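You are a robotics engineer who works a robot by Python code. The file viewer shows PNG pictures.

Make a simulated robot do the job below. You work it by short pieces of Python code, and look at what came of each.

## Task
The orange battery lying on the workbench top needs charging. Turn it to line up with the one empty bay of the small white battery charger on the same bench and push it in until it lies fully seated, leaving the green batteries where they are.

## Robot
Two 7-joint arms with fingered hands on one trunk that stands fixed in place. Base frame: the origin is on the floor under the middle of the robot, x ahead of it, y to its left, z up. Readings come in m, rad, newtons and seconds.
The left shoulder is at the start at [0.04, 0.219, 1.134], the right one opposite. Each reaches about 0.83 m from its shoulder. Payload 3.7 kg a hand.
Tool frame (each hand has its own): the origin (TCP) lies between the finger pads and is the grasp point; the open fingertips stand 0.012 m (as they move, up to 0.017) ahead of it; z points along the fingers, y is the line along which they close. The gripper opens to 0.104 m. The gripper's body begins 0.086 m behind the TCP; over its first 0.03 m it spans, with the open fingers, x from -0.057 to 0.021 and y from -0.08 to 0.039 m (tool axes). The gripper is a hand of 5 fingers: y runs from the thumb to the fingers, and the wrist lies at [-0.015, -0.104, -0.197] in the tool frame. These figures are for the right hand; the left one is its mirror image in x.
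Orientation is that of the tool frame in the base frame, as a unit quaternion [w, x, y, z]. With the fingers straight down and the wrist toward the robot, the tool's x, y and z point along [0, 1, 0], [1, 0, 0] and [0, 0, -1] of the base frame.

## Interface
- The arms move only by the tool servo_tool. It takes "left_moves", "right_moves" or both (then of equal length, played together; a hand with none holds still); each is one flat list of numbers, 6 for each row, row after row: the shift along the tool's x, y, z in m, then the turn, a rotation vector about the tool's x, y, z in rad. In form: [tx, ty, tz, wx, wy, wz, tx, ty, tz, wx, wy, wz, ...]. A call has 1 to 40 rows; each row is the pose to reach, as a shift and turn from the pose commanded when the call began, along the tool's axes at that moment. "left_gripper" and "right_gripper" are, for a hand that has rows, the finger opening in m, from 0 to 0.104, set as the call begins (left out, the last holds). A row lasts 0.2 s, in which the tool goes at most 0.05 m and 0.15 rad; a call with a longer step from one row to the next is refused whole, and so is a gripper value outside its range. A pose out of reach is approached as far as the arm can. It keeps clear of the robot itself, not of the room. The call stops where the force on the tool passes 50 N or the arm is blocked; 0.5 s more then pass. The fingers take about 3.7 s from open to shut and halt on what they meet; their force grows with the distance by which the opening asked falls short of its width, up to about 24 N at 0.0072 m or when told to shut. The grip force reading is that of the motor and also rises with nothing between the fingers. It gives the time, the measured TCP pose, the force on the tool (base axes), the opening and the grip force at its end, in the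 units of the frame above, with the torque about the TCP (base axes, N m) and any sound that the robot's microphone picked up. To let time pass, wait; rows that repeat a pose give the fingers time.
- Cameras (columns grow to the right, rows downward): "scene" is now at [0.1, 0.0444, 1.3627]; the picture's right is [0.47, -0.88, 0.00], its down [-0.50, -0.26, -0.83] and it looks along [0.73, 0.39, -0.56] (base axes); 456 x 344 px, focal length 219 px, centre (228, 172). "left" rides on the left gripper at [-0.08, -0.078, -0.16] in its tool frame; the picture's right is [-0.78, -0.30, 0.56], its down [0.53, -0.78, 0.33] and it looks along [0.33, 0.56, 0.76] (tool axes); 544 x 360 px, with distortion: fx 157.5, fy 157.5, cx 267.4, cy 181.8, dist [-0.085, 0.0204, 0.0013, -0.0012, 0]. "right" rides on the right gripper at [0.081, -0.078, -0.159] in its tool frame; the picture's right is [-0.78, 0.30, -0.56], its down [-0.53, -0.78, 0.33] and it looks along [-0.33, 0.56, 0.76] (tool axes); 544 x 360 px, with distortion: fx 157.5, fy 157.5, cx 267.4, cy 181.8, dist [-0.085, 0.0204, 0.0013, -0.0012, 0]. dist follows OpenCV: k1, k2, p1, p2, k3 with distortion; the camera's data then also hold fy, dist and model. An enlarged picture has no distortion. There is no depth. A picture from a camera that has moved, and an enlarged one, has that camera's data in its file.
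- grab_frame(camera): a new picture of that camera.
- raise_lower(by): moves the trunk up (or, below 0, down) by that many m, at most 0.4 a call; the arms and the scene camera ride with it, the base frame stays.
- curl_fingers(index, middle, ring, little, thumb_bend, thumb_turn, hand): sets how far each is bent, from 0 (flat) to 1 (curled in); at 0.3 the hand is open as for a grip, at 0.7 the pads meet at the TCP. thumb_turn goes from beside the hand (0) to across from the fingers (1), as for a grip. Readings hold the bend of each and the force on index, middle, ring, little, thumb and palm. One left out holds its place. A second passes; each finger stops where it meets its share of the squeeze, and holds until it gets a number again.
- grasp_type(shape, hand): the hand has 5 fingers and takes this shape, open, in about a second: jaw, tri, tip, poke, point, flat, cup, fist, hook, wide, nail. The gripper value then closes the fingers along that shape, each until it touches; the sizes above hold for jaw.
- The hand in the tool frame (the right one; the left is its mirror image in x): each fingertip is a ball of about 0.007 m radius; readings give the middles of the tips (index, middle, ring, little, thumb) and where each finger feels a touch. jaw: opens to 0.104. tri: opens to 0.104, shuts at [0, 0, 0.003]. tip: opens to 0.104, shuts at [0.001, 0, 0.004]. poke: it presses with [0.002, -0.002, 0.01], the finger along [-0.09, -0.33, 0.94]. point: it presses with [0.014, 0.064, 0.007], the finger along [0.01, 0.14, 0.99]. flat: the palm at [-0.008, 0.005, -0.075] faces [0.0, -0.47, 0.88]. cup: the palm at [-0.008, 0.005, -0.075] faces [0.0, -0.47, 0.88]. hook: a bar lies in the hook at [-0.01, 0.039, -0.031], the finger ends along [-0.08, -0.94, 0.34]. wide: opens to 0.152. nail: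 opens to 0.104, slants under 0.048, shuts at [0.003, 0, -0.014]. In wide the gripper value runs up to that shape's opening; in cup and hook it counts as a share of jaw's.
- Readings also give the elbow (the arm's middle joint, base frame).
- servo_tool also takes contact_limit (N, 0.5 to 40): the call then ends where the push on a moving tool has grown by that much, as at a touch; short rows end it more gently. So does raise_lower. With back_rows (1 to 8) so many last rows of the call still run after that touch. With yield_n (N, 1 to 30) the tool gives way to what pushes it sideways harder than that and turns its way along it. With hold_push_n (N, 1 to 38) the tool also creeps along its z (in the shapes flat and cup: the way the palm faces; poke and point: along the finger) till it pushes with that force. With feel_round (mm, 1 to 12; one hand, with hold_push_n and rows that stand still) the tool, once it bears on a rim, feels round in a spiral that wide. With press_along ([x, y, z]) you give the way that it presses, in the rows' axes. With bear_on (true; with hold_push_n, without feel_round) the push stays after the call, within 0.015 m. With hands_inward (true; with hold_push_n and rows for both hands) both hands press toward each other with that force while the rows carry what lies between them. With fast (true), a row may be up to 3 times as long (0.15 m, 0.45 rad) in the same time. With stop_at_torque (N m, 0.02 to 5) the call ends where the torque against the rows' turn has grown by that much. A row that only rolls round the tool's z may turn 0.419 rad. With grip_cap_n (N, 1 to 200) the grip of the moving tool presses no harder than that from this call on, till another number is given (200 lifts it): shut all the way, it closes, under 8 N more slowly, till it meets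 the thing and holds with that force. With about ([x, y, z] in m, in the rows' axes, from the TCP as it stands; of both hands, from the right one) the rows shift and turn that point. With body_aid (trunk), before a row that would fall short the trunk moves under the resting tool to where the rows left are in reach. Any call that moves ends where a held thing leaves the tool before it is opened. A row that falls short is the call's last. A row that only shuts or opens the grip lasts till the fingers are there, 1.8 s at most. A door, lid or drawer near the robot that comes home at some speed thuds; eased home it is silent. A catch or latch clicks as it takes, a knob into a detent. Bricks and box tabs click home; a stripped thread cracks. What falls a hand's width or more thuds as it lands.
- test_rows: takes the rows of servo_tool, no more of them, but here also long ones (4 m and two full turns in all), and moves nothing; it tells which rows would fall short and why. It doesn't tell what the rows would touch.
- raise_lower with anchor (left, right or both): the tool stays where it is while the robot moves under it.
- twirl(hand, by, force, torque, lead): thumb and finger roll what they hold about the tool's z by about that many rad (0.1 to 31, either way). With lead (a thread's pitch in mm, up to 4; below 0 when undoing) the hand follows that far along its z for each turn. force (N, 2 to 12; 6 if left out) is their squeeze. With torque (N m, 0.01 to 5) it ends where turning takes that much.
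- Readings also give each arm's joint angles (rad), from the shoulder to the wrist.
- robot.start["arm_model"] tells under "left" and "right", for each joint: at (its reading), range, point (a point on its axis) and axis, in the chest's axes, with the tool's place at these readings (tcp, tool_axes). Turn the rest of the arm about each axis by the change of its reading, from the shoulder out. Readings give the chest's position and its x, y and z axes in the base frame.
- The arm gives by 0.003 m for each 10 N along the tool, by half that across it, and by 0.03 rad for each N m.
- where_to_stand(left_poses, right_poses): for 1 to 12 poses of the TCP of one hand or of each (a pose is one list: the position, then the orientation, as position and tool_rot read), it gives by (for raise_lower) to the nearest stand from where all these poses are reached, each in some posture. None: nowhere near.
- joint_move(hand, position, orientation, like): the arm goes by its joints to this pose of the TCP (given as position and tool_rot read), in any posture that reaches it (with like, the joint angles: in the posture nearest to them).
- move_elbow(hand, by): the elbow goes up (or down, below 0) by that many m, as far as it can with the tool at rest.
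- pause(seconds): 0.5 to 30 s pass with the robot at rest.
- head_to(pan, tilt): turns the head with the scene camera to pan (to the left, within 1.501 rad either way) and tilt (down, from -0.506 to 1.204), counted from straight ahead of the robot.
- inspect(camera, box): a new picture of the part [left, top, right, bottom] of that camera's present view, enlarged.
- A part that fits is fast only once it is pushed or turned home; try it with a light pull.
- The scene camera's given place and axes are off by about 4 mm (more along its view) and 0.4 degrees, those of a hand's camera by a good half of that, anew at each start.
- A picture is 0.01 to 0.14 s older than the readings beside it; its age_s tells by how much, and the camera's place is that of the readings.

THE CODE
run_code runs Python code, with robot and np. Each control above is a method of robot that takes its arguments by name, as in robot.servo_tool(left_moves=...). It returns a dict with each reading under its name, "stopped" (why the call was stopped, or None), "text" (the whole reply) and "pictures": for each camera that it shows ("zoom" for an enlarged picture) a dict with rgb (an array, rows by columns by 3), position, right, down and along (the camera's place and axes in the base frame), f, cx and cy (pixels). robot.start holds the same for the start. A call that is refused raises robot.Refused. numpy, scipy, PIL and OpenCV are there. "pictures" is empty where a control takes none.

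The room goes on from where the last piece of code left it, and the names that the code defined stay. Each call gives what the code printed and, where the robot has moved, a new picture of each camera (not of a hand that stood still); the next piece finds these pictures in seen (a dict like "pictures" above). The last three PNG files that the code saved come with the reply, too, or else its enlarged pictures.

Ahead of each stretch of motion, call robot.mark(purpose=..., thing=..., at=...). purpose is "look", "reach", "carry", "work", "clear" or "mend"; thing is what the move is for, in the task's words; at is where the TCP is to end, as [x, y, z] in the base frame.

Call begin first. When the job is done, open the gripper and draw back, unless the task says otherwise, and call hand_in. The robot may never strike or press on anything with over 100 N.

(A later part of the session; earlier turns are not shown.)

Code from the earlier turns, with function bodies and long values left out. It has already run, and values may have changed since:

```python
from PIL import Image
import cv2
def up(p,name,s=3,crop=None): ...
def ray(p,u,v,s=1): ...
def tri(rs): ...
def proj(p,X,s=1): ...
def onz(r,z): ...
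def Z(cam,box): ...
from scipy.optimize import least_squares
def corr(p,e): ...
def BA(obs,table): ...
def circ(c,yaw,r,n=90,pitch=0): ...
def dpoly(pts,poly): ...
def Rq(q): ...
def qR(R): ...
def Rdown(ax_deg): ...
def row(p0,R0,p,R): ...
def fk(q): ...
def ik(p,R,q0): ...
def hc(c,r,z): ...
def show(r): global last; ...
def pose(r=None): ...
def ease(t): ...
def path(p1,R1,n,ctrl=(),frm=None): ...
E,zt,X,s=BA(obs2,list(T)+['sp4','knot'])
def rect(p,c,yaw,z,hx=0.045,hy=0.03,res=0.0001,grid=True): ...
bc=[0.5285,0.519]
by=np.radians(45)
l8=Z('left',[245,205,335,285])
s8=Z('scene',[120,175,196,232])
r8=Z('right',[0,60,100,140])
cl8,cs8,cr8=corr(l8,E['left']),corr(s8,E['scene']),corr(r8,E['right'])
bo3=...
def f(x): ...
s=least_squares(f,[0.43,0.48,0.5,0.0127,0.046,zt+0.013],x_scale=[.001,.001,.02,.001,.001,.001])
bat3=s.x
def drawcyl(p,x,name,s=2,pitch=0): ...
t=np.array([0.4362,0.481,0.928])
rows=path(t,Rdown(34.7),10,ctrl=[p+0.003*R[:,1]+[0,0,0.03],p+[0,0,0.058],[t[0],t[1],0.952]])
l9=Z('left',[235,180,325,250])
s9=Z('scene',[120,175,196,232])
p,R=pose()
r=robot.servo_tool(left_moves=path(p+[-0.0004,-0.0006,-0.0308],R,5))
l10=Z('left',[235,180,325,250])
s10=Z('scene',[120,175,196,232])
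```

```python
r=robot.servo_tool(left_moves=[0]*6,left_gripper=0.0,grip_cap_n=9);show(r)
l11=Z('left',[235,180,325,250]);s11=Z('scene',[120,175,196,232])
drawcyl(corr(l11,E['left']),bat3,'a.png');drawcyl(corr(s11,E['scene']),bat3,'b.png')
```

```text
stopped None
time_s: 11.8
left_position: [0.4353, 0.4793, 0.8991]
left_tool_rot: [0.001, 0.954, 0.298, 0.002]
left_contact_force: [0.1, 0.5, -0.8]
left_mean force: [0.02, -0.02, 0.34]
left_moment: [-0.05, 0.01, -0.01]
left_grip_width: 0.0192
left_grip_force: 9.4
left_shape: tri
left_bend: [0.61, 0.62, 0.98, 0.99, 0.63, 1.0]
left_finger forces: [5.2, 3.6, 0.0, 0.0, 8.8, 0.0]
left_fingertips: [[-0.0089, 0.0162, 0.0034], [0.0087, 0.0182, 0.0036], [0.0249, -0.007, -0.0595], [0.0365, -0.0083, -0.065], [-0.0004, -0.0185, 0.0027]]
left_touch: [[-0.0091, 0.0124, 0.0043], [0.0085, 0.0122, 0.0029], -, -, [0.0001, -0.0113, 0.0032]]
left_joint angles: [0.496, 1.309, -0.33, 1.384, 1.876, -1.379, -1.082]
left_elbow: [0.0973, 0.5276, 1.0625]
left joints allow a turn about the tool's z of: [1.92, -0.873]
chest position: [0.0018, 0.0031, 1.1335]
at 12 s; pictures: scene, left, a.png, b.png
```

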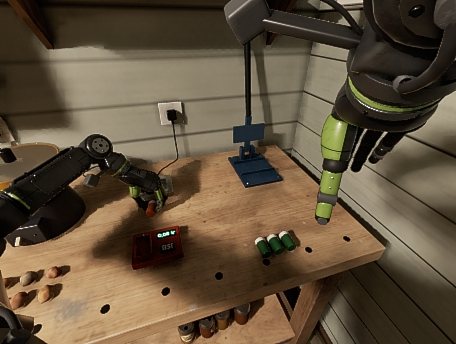

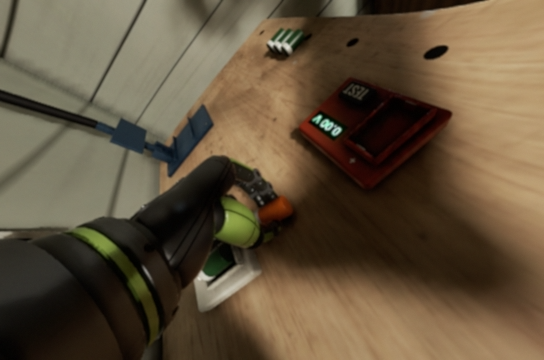

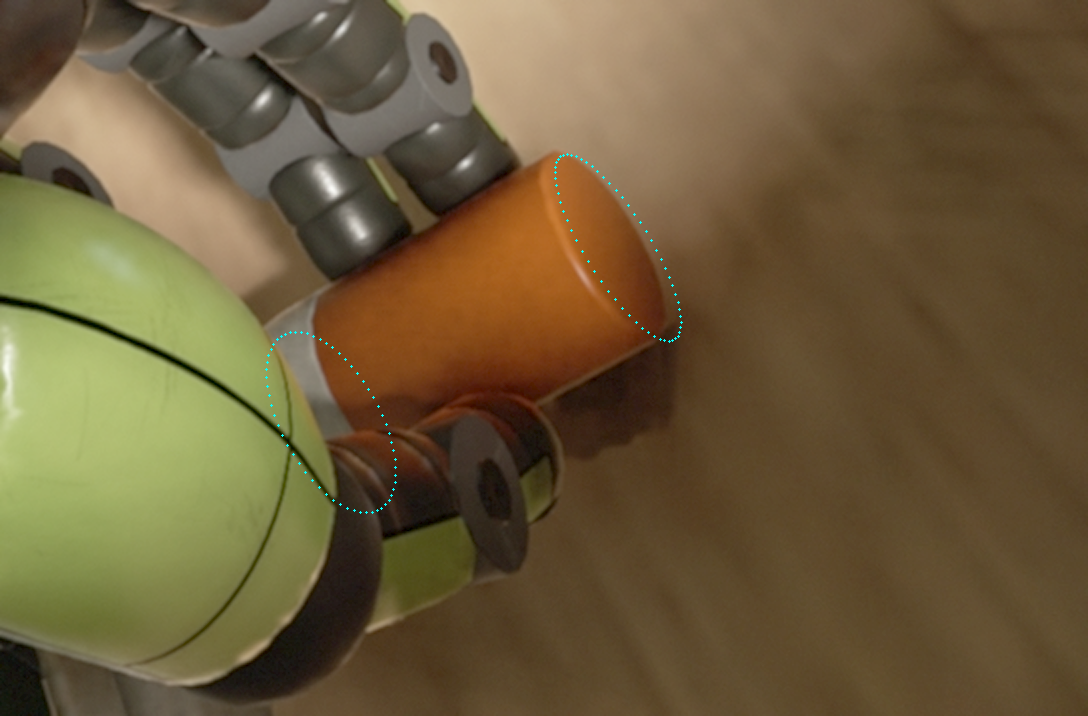

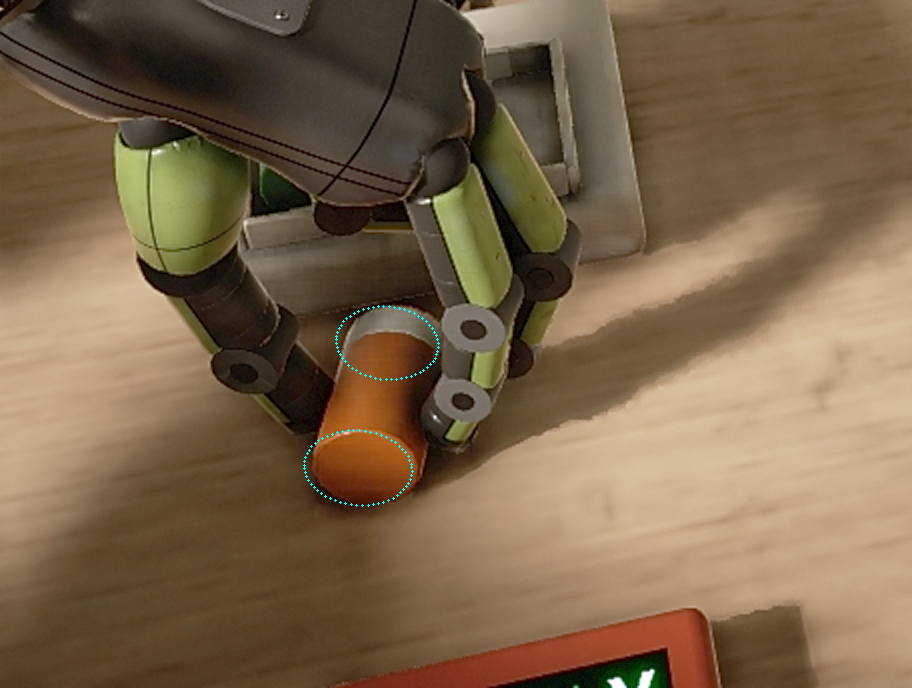

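```python
p,R=pose()
t=np.array([0.5256,0.5161,0.940])
rows=path(t,Rdown(45.3),14,ctrl=[p+[0,0,0.055],p+[0.005,0,0.09],[t[0],t[1],0.985]])
robot.mark(purpose='carry',thing='orange battery',at=[0.5256,0.5161,0.922])
r=robot.servo_tool(left_moves=rows);show(r)
l12=Z('left',[230,175,320,255]);s12=Z('scene',[120,160,196,217]);r12=Z('right',[20,45,110,120])
up(l12,'a.png',2);up(s12,'b.png',3);up(r12,'c.png',2)
```

```text
stopped None
time_s: 14.9
left_position: [0.524, 0.5177, 0.9382]
left_tool_rot: [-0.001, 0.922, 0.387, -0.002]
left_contact_force: [0.0, -1.1, -1.4]
left_moment: [-0.01, 0.01, 0.01]
left_grip_width: 0.0191
left_grip_force: 8.7
left_shape: tri
left_bend: [0.62, 0.62, 1.0, 1.0, 0.63, 1.0]
left_finger forces: [6.1, 3.3, 0.0, 0.1, 9.3, 0.1]
left_fingertips: [[-0.0089, 0.0162, 0.0034], [0.0087, 0.0182, 0.0036], [0.0258, -0.005, -0.0659], [0.037, -0.0049, -0.07], [-0.0004, -0.0185, 0.0027]]
left_touch: [[-0.0088, 0.0112, 0.004], [0.0091, 0.012, 0.0026], -, -, [0.0003, -0.0129, 0.0038]]
left_joint angles: [1.058, 1.011, -0.469, 0.901, 1.506, -1.574, -1.049]
left_elbow: [0.2034, 0.4823, 1.0623]
left joints allow a turn about the tool's z of: [0.349, -3.316]
chest position: [0.0024, 0.0031, 1.1335]
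at 15 s; pictures: scene, left, a.png, b.png, c.png
```

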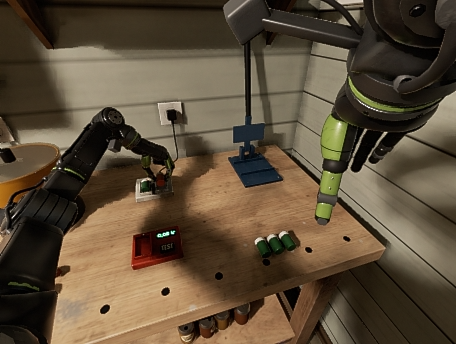

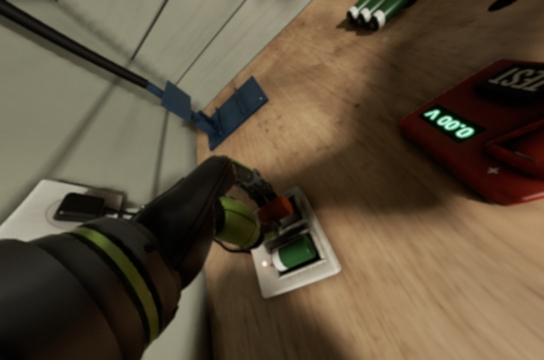

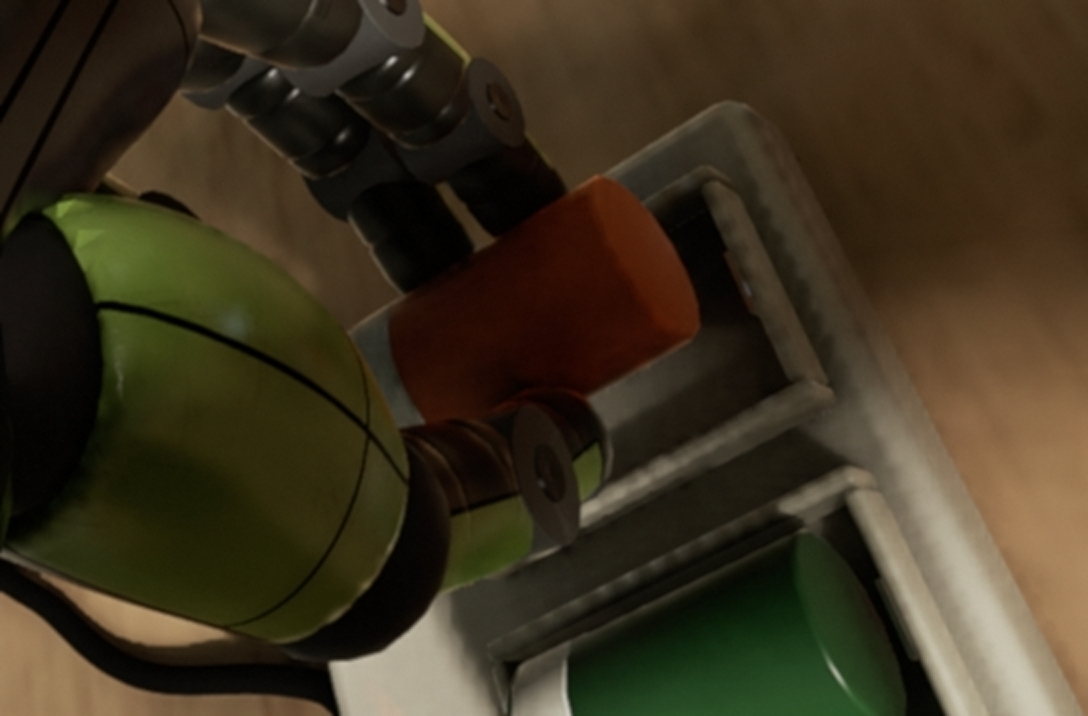

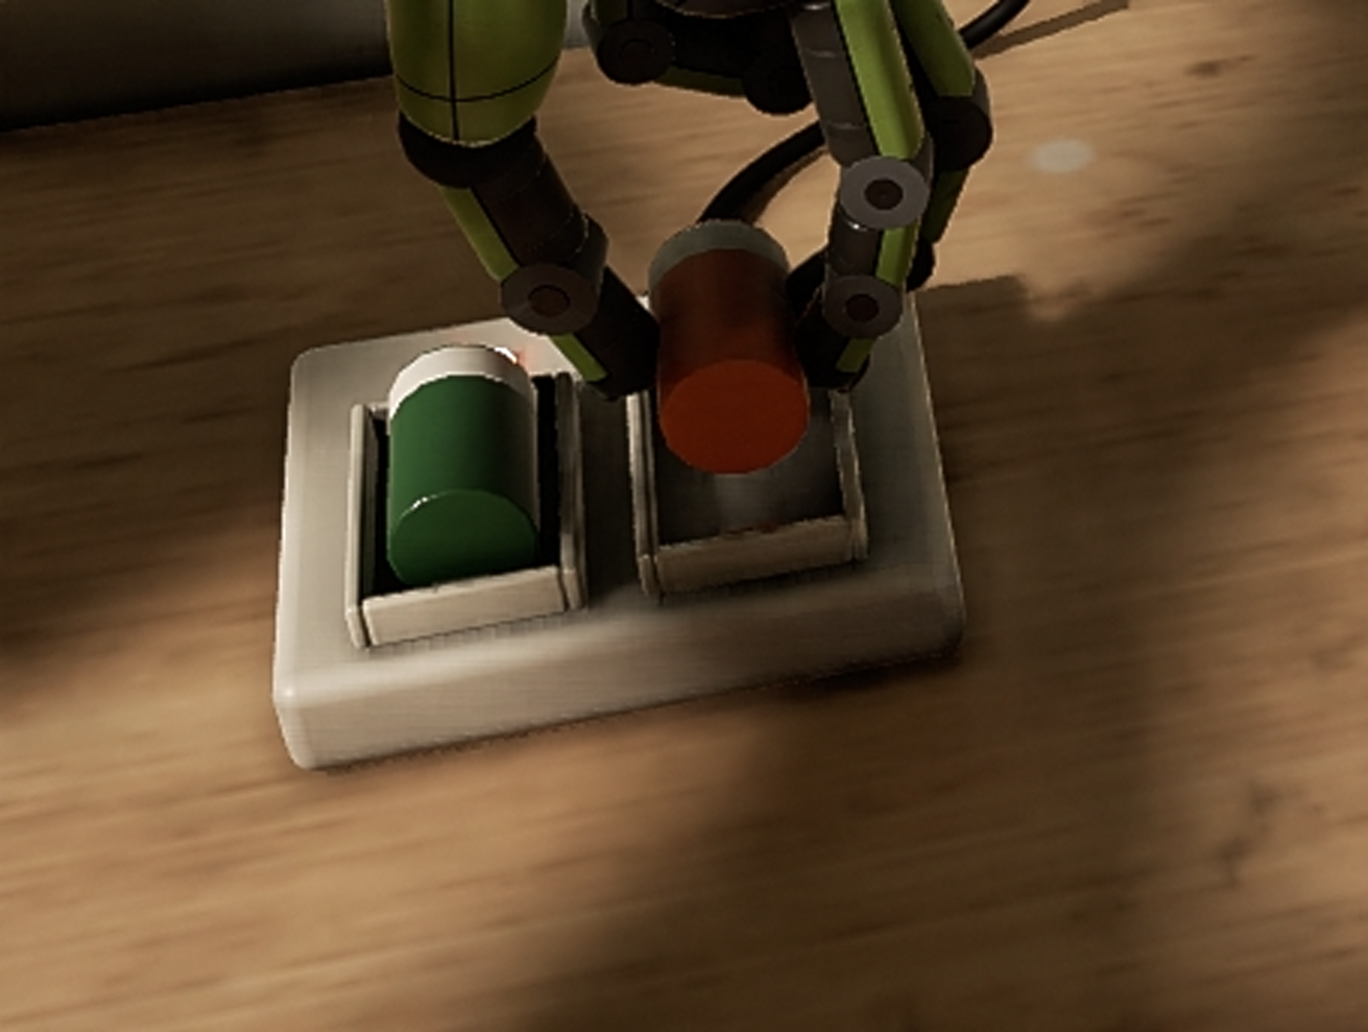

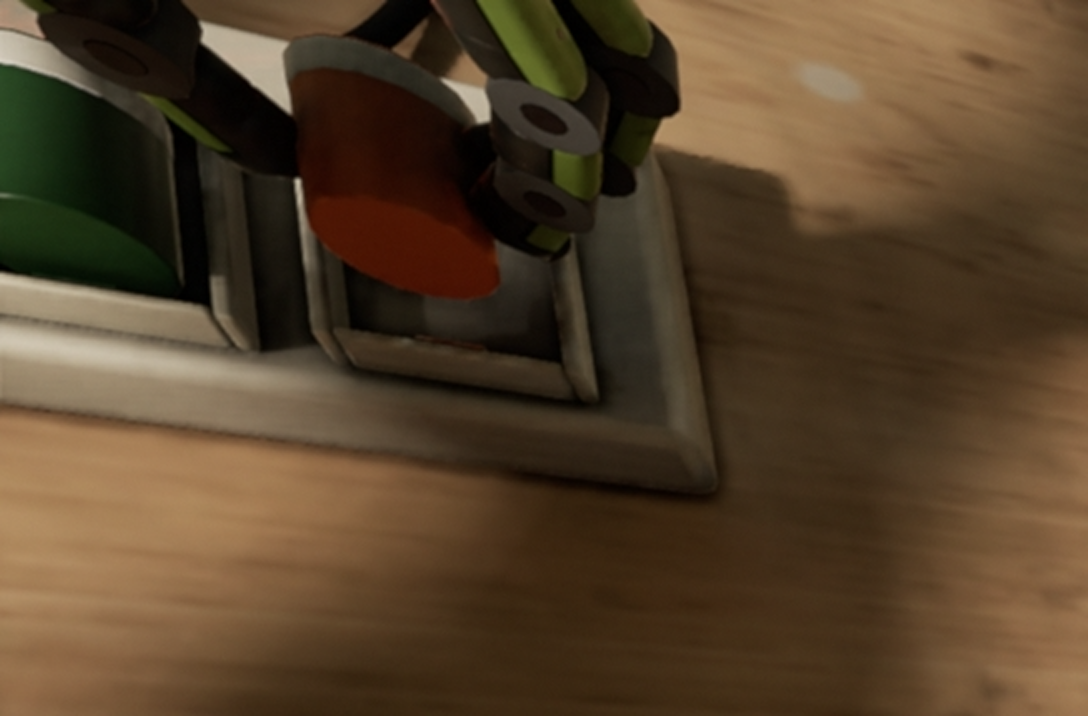

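```python
cl12,cs12,cr12=corr(l12,E['left']),corr(s12,E['scene']),corr(r12,E['right'])
bo4=[(cl12,2,-1,[(602,175),(640,203),(680,262),(699,320),(685,341),(640,305),(600,235)]),
(cs12,3,-1,[(659,415),(680,375),(730,359),(785,375),(808,410),(790,452),(735,473),(680,455)]),(cs12,3,1,[(720,220),(665,242),(775,240)]),
(cr12,2,-1,[(308,215),(345,195),(420,212),(485,250),(498,285),(460,298),(390,282),(335,250)]),(cr12,2,1,[(287,48),(320,35),(390,52),(450,88)])]
def fitc(bo,x0):
    def f(x):
        c=x[:3];a=np.array([np.cos(x[3])*np.cos(x[4]),np.sin(x[3])*np.cos(x[4]),np.sin(x[4])])
        return np.concatenate([dpoly(pts,proj(p,circ(c+sg*a*0.046/2,x[3],0.0127,90,x[4]),s)) for p,s,sg,pts in bo])
    s=least_squares(f,x0,x_scale=[.001,.001,.001,.02,.02]);print(s.x,np.degrees(s.x[3:]),s.fun.round(1));print('along,right',(s.x[:2]-bc)@a2,(s.x[:2]-bc)@b2);return s.x
a2=np.array([np.cos(by),np.sin(by)]);b2=np.array([np.sin(by),-np.cos(by)])
x=fitc(bo4,[0.526,0.519,0.93,0.78,0])
Image.fromarray(np.hstack([(255*(rect(p,bc,by,0.9106,hy=0.025)/255.)**0.6).astype(np.uint8) for p in (cs12,cr12,cl12)])).save('a.png')
```

```text
[0.5281 0.5176 0.9315 0.7838 0.0073] [44.9087  0.4157] [ 2.8  2.3  5.5  9.5 10.   0.5  3.4  0.2  2.7  0.2  0.8  2.1  1.7  0.4
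  2.9  0.8  0.4  0.4  3.7  2.6  3.5  5.3  1.2  3.9  4.9  6.7  0.5  2.2
  2.4  2.6]
along,right -0.0012446892696188784 0.0007183057339203096
at 15 s; pictures: a.png
```

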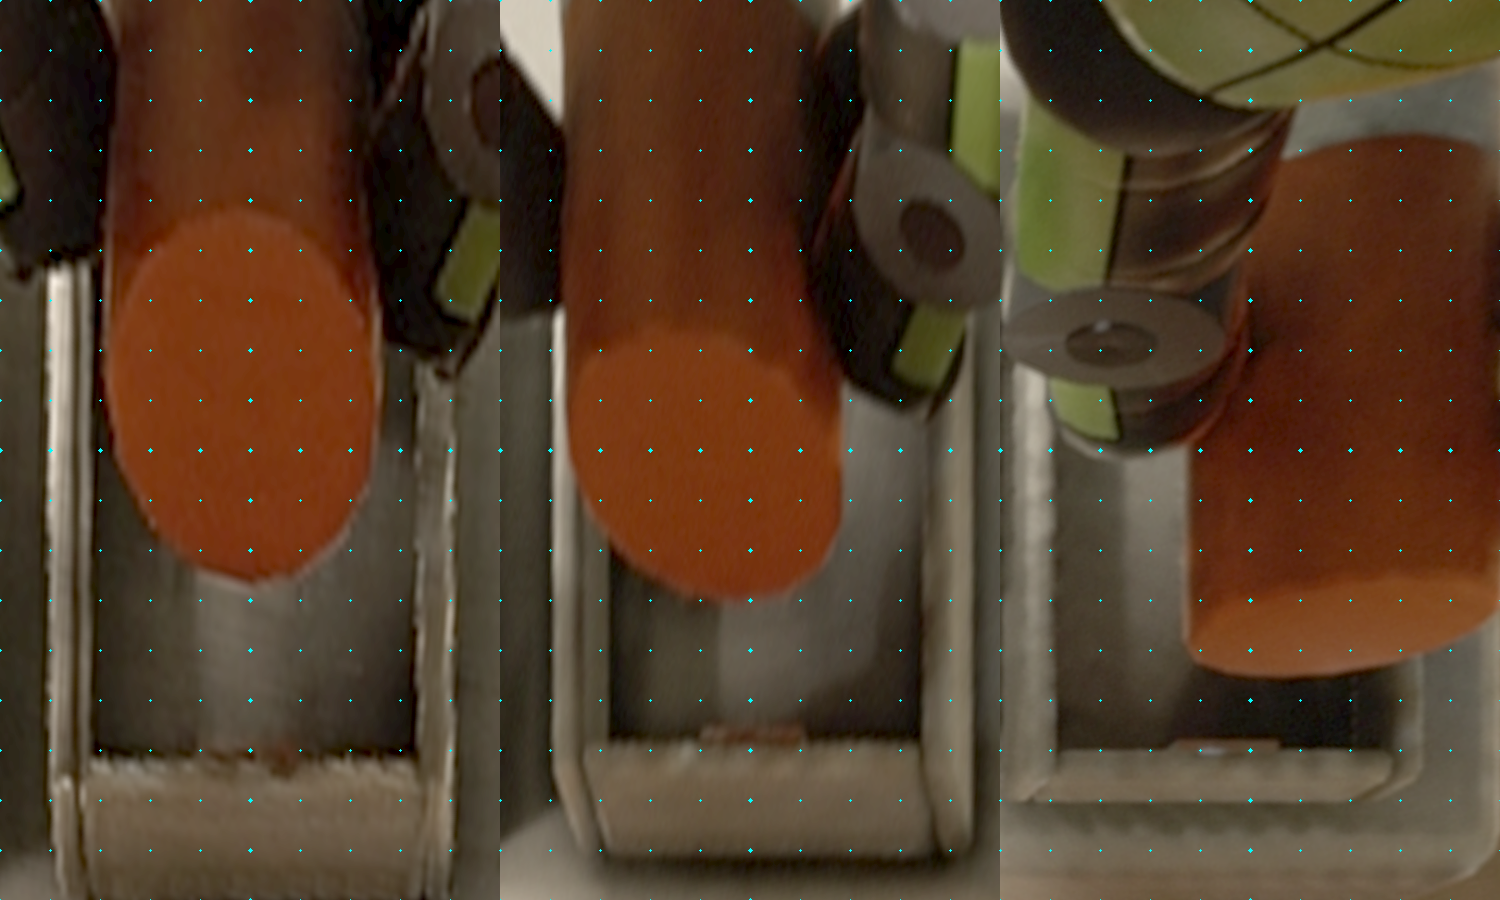

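```python
def sh(p,al,ri):
    q=dict(p);q['position']=p['position']-np.r_[al*a2+ri*b2,0];return q
L,Rr=sh(cl12,0.0005,-0.0025),sh(cr12,0.002,0.0003)
bo5=[(c,)+b[1:] for c,b in zip([L,cs12,cs12,Rr,Rr],bo4)]
x=fitc(bo5,[0.526,0.519,0.93,0.78,0])
p,R=pose();print(R.T@(x[:3]-p), (p[:2]-bc)@a2,(p[:2]-bc)@b2)
```

```text
[ 0.5272  0.5163  0.9323  0.7879 -0.0024] [45.1442 -0.1382] [1.6 0.4 0.4 0.2 0.8 1.5 0.2 1.7 3.5 0.2 2.3 0.2 0.3 1.1 2.3 0.5 1.3 0.1
 1.7 2.6 2.2 0.3 0.6 0.2 0.3 1.9 0.7 1.4 1.6 1.2]
along,right -0.002818937991998423 0.0010090777346572067
[0.0013 0.0033 0.0059] -0.004101219330881917 -0.002262741699796938
at 15 s; pictures: none, as the robot has not moved
```

```python
robot.mark(purpose='work',thing='orange battery',at=[0.5245,0.518,0.919])
zs=[0.002,0.006,0.010,0.013,0.015,0.0165,0.018,0.019,0.020,0.021,0.022,0.023,0.024]
rows=[]
for i,z in enumerate(zs):
    k=min(1,(i+1)/3);rows+=[0.0007*k,-0.0007*k,z,0,0,0]
r=robot.servo_tool(left_moves=rows,contact_limit=5);show(r)
l13=Z('left',[230,175,320,255]);s13=Z('scene',[120,160,196,217]);r13=Z('right',[20,45,110,120])
def upg(p,name,s=2,g=0.7):
    im=cv2.resize(p['rgb'],None,fx=s,fy=s,interpolation=cv2.INTER_CUBIC);Image.fromarray((255*(im/255.)**g).astype(np.uint8)).save(name)
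upg(l13,'a.png',2);upg(s13,'b.png',3);upg(r13,'c.png',2)
```

```text
stopped stopped in row 9 (left hand): the force on the tool changed by as much as was asked; the commanded pose now lies on the row's line, as far along as the tool got
time_s: 17.1
left_position: [0.5264, 0.5187, 0.9242]
left_tool_rot: [0.0, 0.922, 0.387, -0.002]
left_contact_force: [1.4, -0.4, 0.1]
left_moment: [0.0, -0.04, 0.04]
left_grip_width: 0.0199
left_grip_force: 9.1
left_shape: tri
left_bend: [0.63, 0.63, 1.0, 1.0, 0.62, 1.0]
left_finger forces: [6.6, 3.0, 0.1, 0.0, 8.9, 0.0]
left_fingertips: [[-0.009, 0.0162, 0.0039], [0.0092, 0.017, 0.0036], [0.0254, -0.0042, -0.0667], [0.037, -0.0049, -0.07], [0.0, -0.0181, 0.0033]]
left_touch: [[-0.0092, 0.0118, 0.0051], [0.009, 0.0122, 0.0032], -, -, [0.0004, -0.0131, 0.0024]]
left_joint angles: [1.031, 1.002, -0.463, 0.88, 1.506, -1.548, -1.075]
left_elbow: [0.2025, 0.4826, 1.057]
left joints allow a turn about the tool's z of: [0.349, -3.316]
chest position: [0.0025, 0.0031, 1.1335]
stopped in row 9 (left hand): the force on the tool changed by as much as was asked; the commanded pose now lies on the row's line, as far along as the tool got
at 17 s; pictures: scene, left, a.png, b.png, c.png
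```

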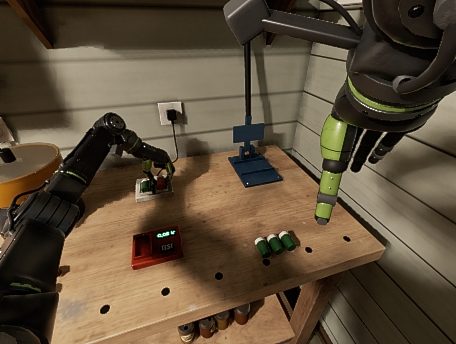

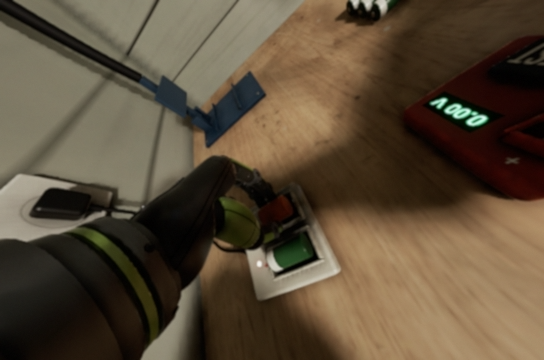

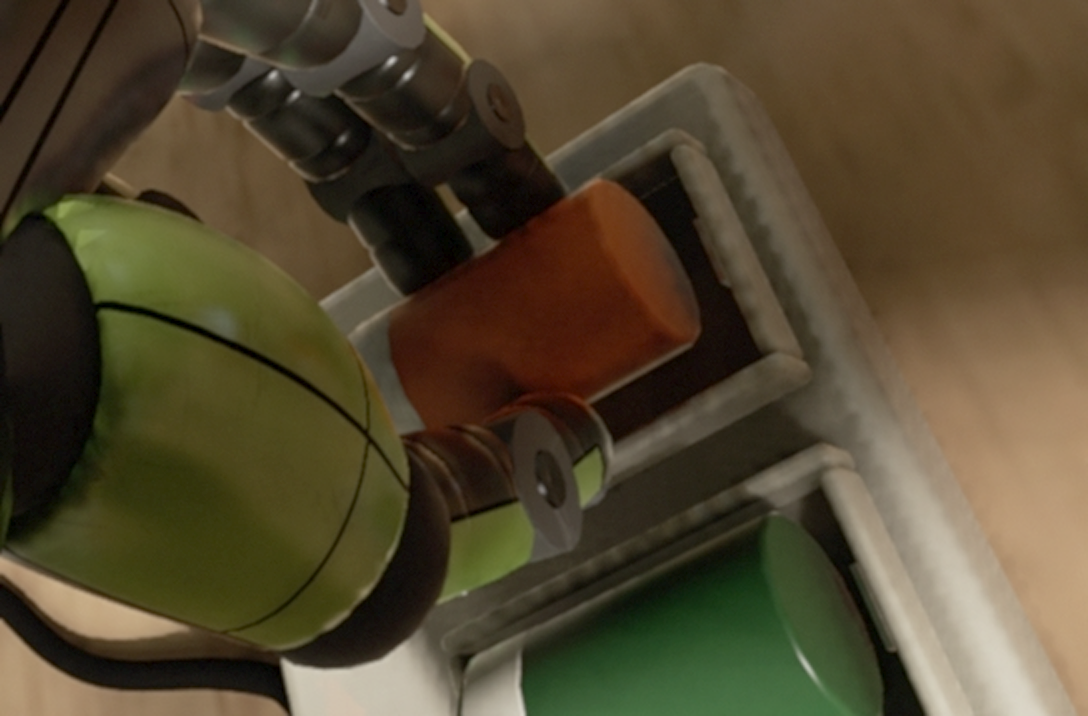

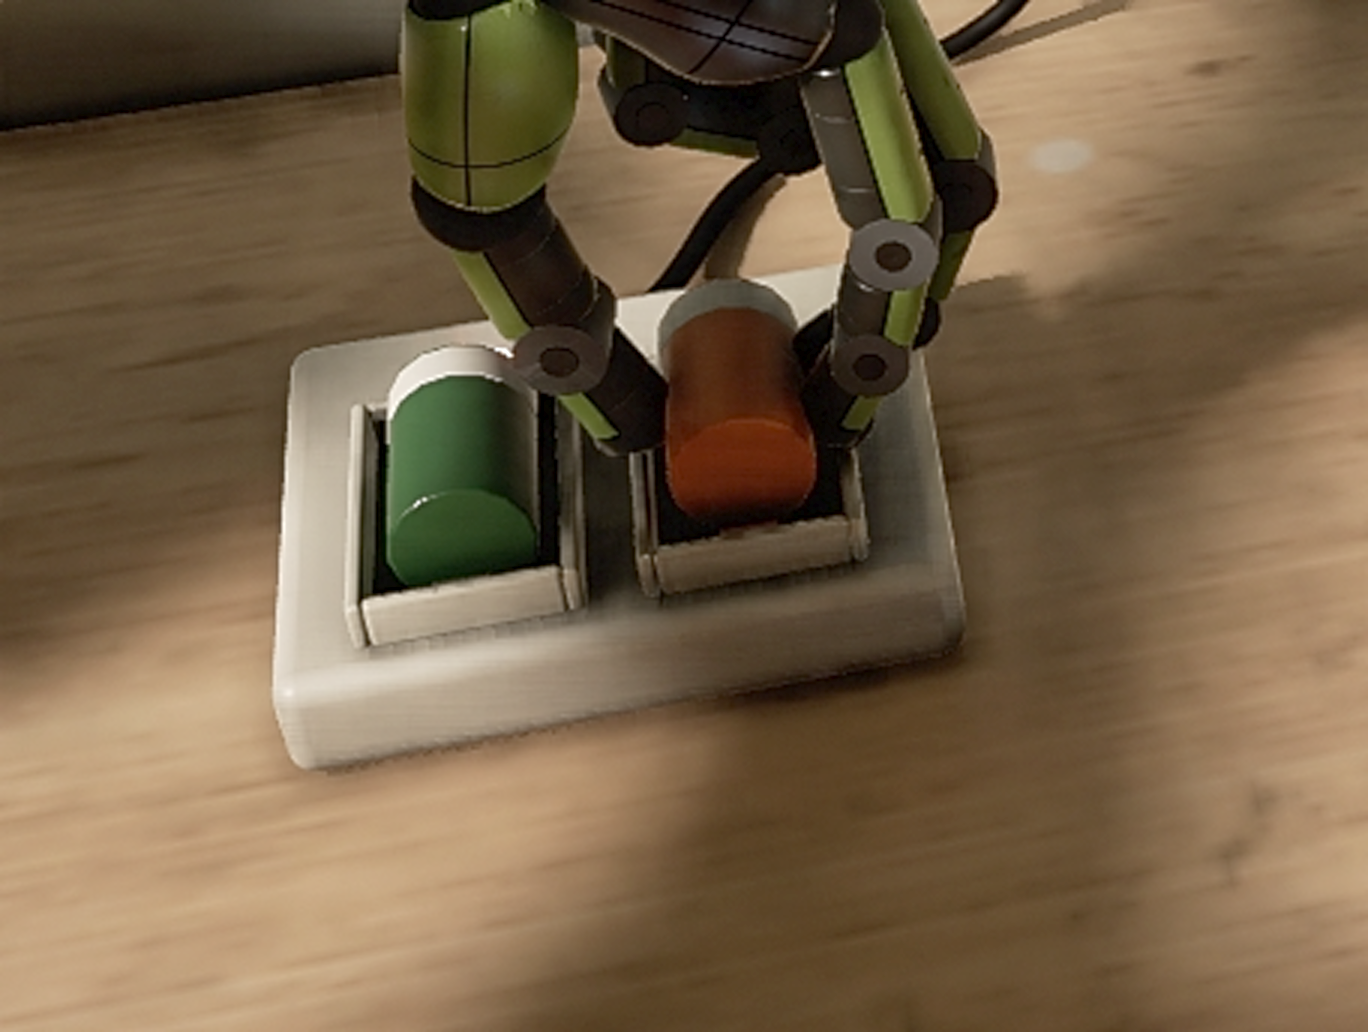

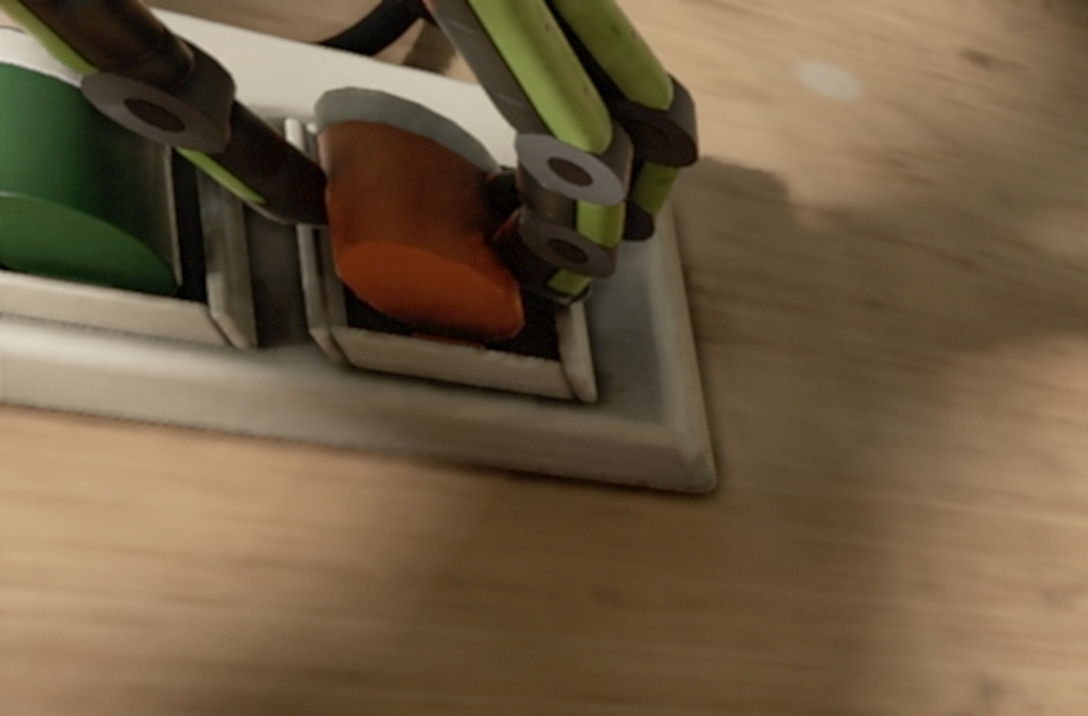

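```python
cl13,cs13,cr13=corr(l13,E['left']),corr(s13,E['scene']),corr(r13,E['right'])
def tie(p,uv,s):
    q=onz(ray(p,*uv,s),0.9106)[:2]-bc;print('plate',q@a2,q@b2);return sh(p,q@a2+0.0297,q@b2)
L=tie(cl13,(709,254),2);S=tie(cs13,(748,526),3);Rr=tie(cr13,(448,339),2)
bo6=[(L,2,-1,[(603,179),(642,207),(682,266),(700,322),(687,344),(642,308),(601,238)]),
(S,3,-1,[(667,473),(688,434),(738,419),(793,434),(816,468),(797,511),(688,513)]),(S,3,1,[(728,279),(673,301),(783,299)]),
(Rr,2,-1,[(337,262),(372,242),(445,256),(508,293),(523,325),(485,340)]),(Rr,2,1,[(316,102),(350,87),(420,103),(478,140)])]
x=fitc(bo6,[0.527,0.517,0.918,0.78,0])
p,R=pose();print(R.T@(x[:3]-p))
```

```text
plate -0.029636923348030496 -0.0018329837100631565
plate -0.029622170696066066 -0.00022502161440968976
plate -0.027922361345721815 0.00022088144329289342
[ 0.5284  0.5184  0.9178  0.7915 -0.0047] [45.349  -0.2718] [1.6 0.5 0.4 1.1 0.1 0.8 0.6 2.7 3.2 2.  3.  1.2 2.5 0.6 0.8 0.  0.4 0.2
 0.3 0.7 1.3 1.5 0.6 1.  0.1 0.8 0. ]
along,right -0.0005321513028627865 0.0003842989248571049
[0.0012 0.0017 0.0064]
at 17 s; pictures: none, as the robot has not moved
```

```python
rows=[]
for k in (0.25,0.6,0.85,1): rows+=[-0.0008*k,0,0.004*k,0,0,0]
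r=robot.servo_tool(left_moves=rows);show(r)
l14=Z('left',[230,175,320,255]);s14=Z('scene',[120,160,196,217]);r14=Z('right',[20,45,110,120])
upg(l14,'a.png',2);upg(s14,'b.png',3);upg(r14,'c.png',2)
```

```text
stopped None
time_s: 18.0
left_position: [0.5281, 0.5181, 0.9246]
left_tool_rot: [0.001, 0.921, 0.388, 0.0]
left_contact_force: [1.9, 1.9, 8.1]
left_moment: [-0.02, 0.02, 0.01]
left_grip_width: 0.0199
left_grip_force: 9.0
left_shape: tri
left_bend: [0.63, 0.63, 1.0, 1.0, 0.62, 1.0]
left_finger forces: [11.5, 3.1, 0.1, 0.1, 12.9, 0.1]
left_fingertips: [[-0.009, 0.0162, 0.0039], [0.0092, 0.017, 0.0036], [0.0254, -0.0042, -0.0667], [0.037, -0.0049, -0.07], [0.0, -0.0181, 0.0033]]
left_touch: [[-0.0092, 0.0139, 0.0079], [0.0092, 0.0127, 0.003], -, -, [-0.0005, -0.0152, 0.0059]]
left_joint angles: [1.023, 1.005, -0.457, 0.885, 1.511, -1.543, -1.075]
left_elbow: [0.203, 0.4803, 1.059]
left joints allow a turn about the tool's z of: [0.349, -3.316]
chest position: [0.0016, 0.0021, 1.1333]
at 18 s; pictures: scene, a.png, b.png, c.png
```

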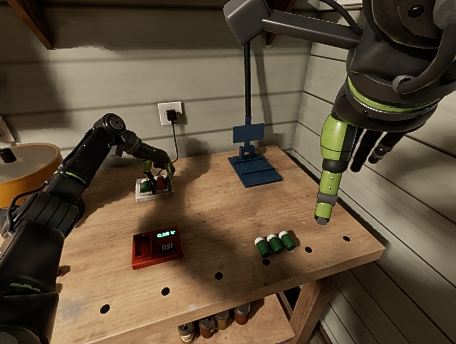

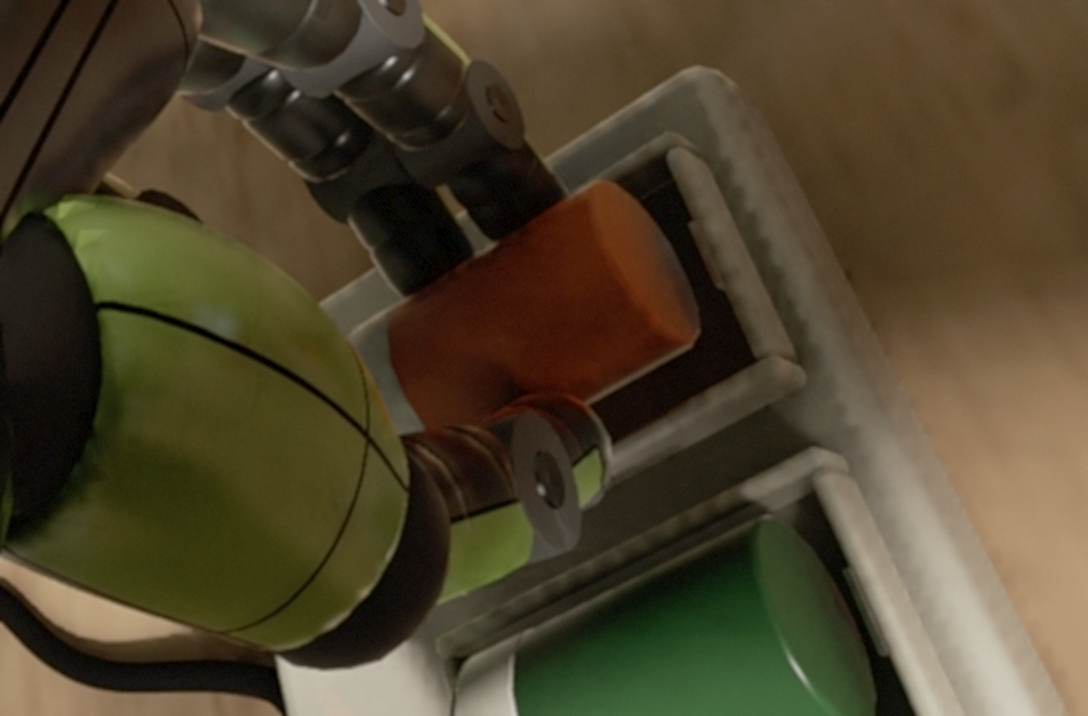

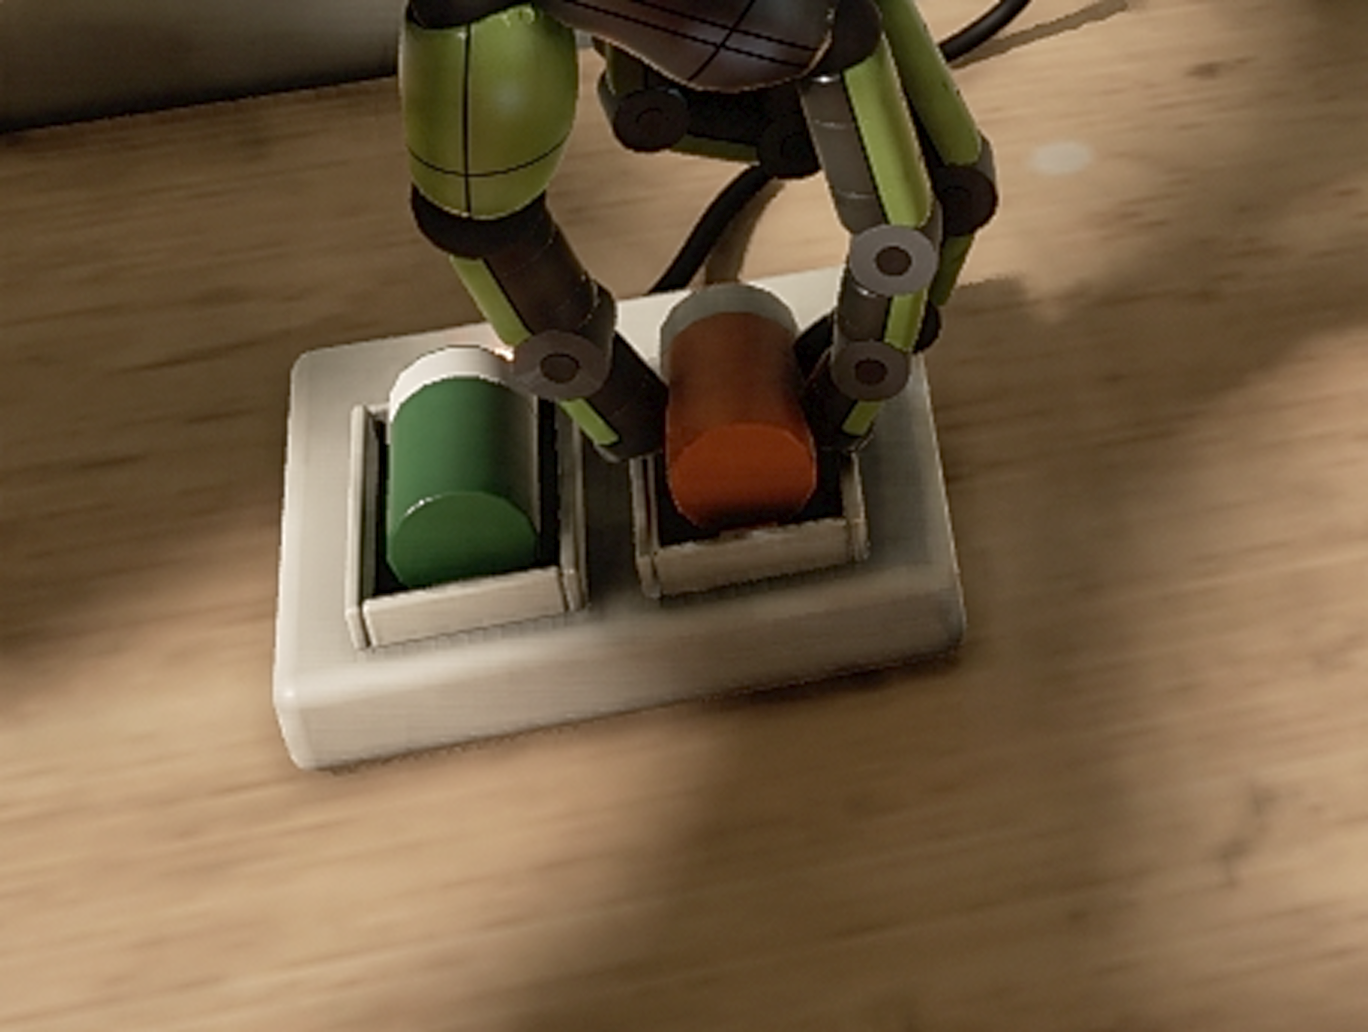

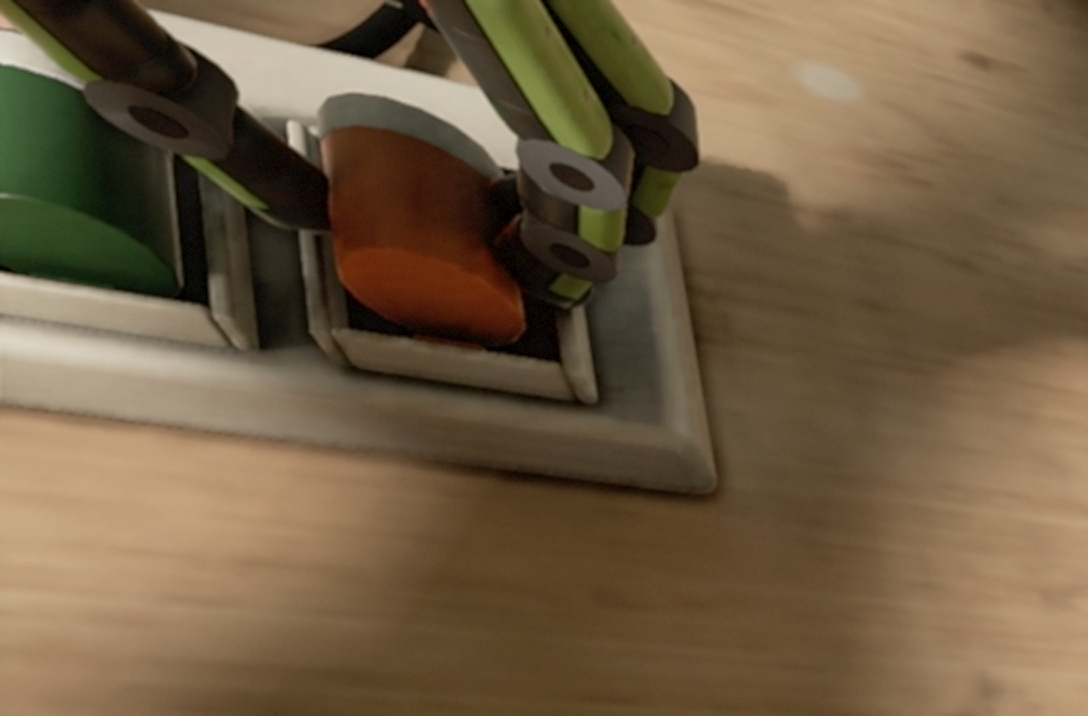

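```python
robot.mark(purpose='work',thing='orange battery',at=[0.5265,0.518,0.946])
rows=[]
for z in (0.002,0.003,0.0035,0.007,0.014,0.021,0.025,0.026): rows+=[0,0,-z,0,0,0]
r=robot.servo_tool(left_moves=rows,left_gripper=0.031);show(r)
l15=Z('left',[230,175,320,255]);s15=Z('scene',[120,160,196,217]);r15=Z('right',[20,45,110,120])
upg(l15,'a.png',2);upg(s15,'b.png',3);upg(r15,'c.png',2)
```

```text
stopped None
time_s: 20.1
left_position: [0.5255, 0.5184, 0.9453]
left_tool_rot: [-0.001, 0.922, 0.387, -0.002]
left_contact_force: [-1.1, -0.9, 0.3]
left_moment: [0.03, 0.01, -0.02]
left_grip_width: 0.0304
left_grip_force: 0.1
left_shape: tri
left_bend: [0.58, 0.58, 0.95, 0.97, 0.59, 1.0]
left_finger forces: [0.0, 0.0, 0.0, 0.0, 0.0, 0.1]
left_fingertips: [[-0.0088, 0.0231, 0.0046], [0.0086, 0.0231, 0.0038], [0.0248, -0.0074, -0.0559], [0.0375, -0.0076, -0.0636], [0.0006, -0.0242, 0.003]]
left_joint angles: [1.066, 1.012, -0.461, 0.902, 1.497, -1.587, -1.044]
left_elbow: [0.202, 0.4816, 1.0651]
left joints allow a turn about the tool's z of: [0.349, -3.316]
chest position: [0.0012, 0.0026, 1.1334]
at 20 s; pictures: scene, left, a.png, b.png, c.png
```

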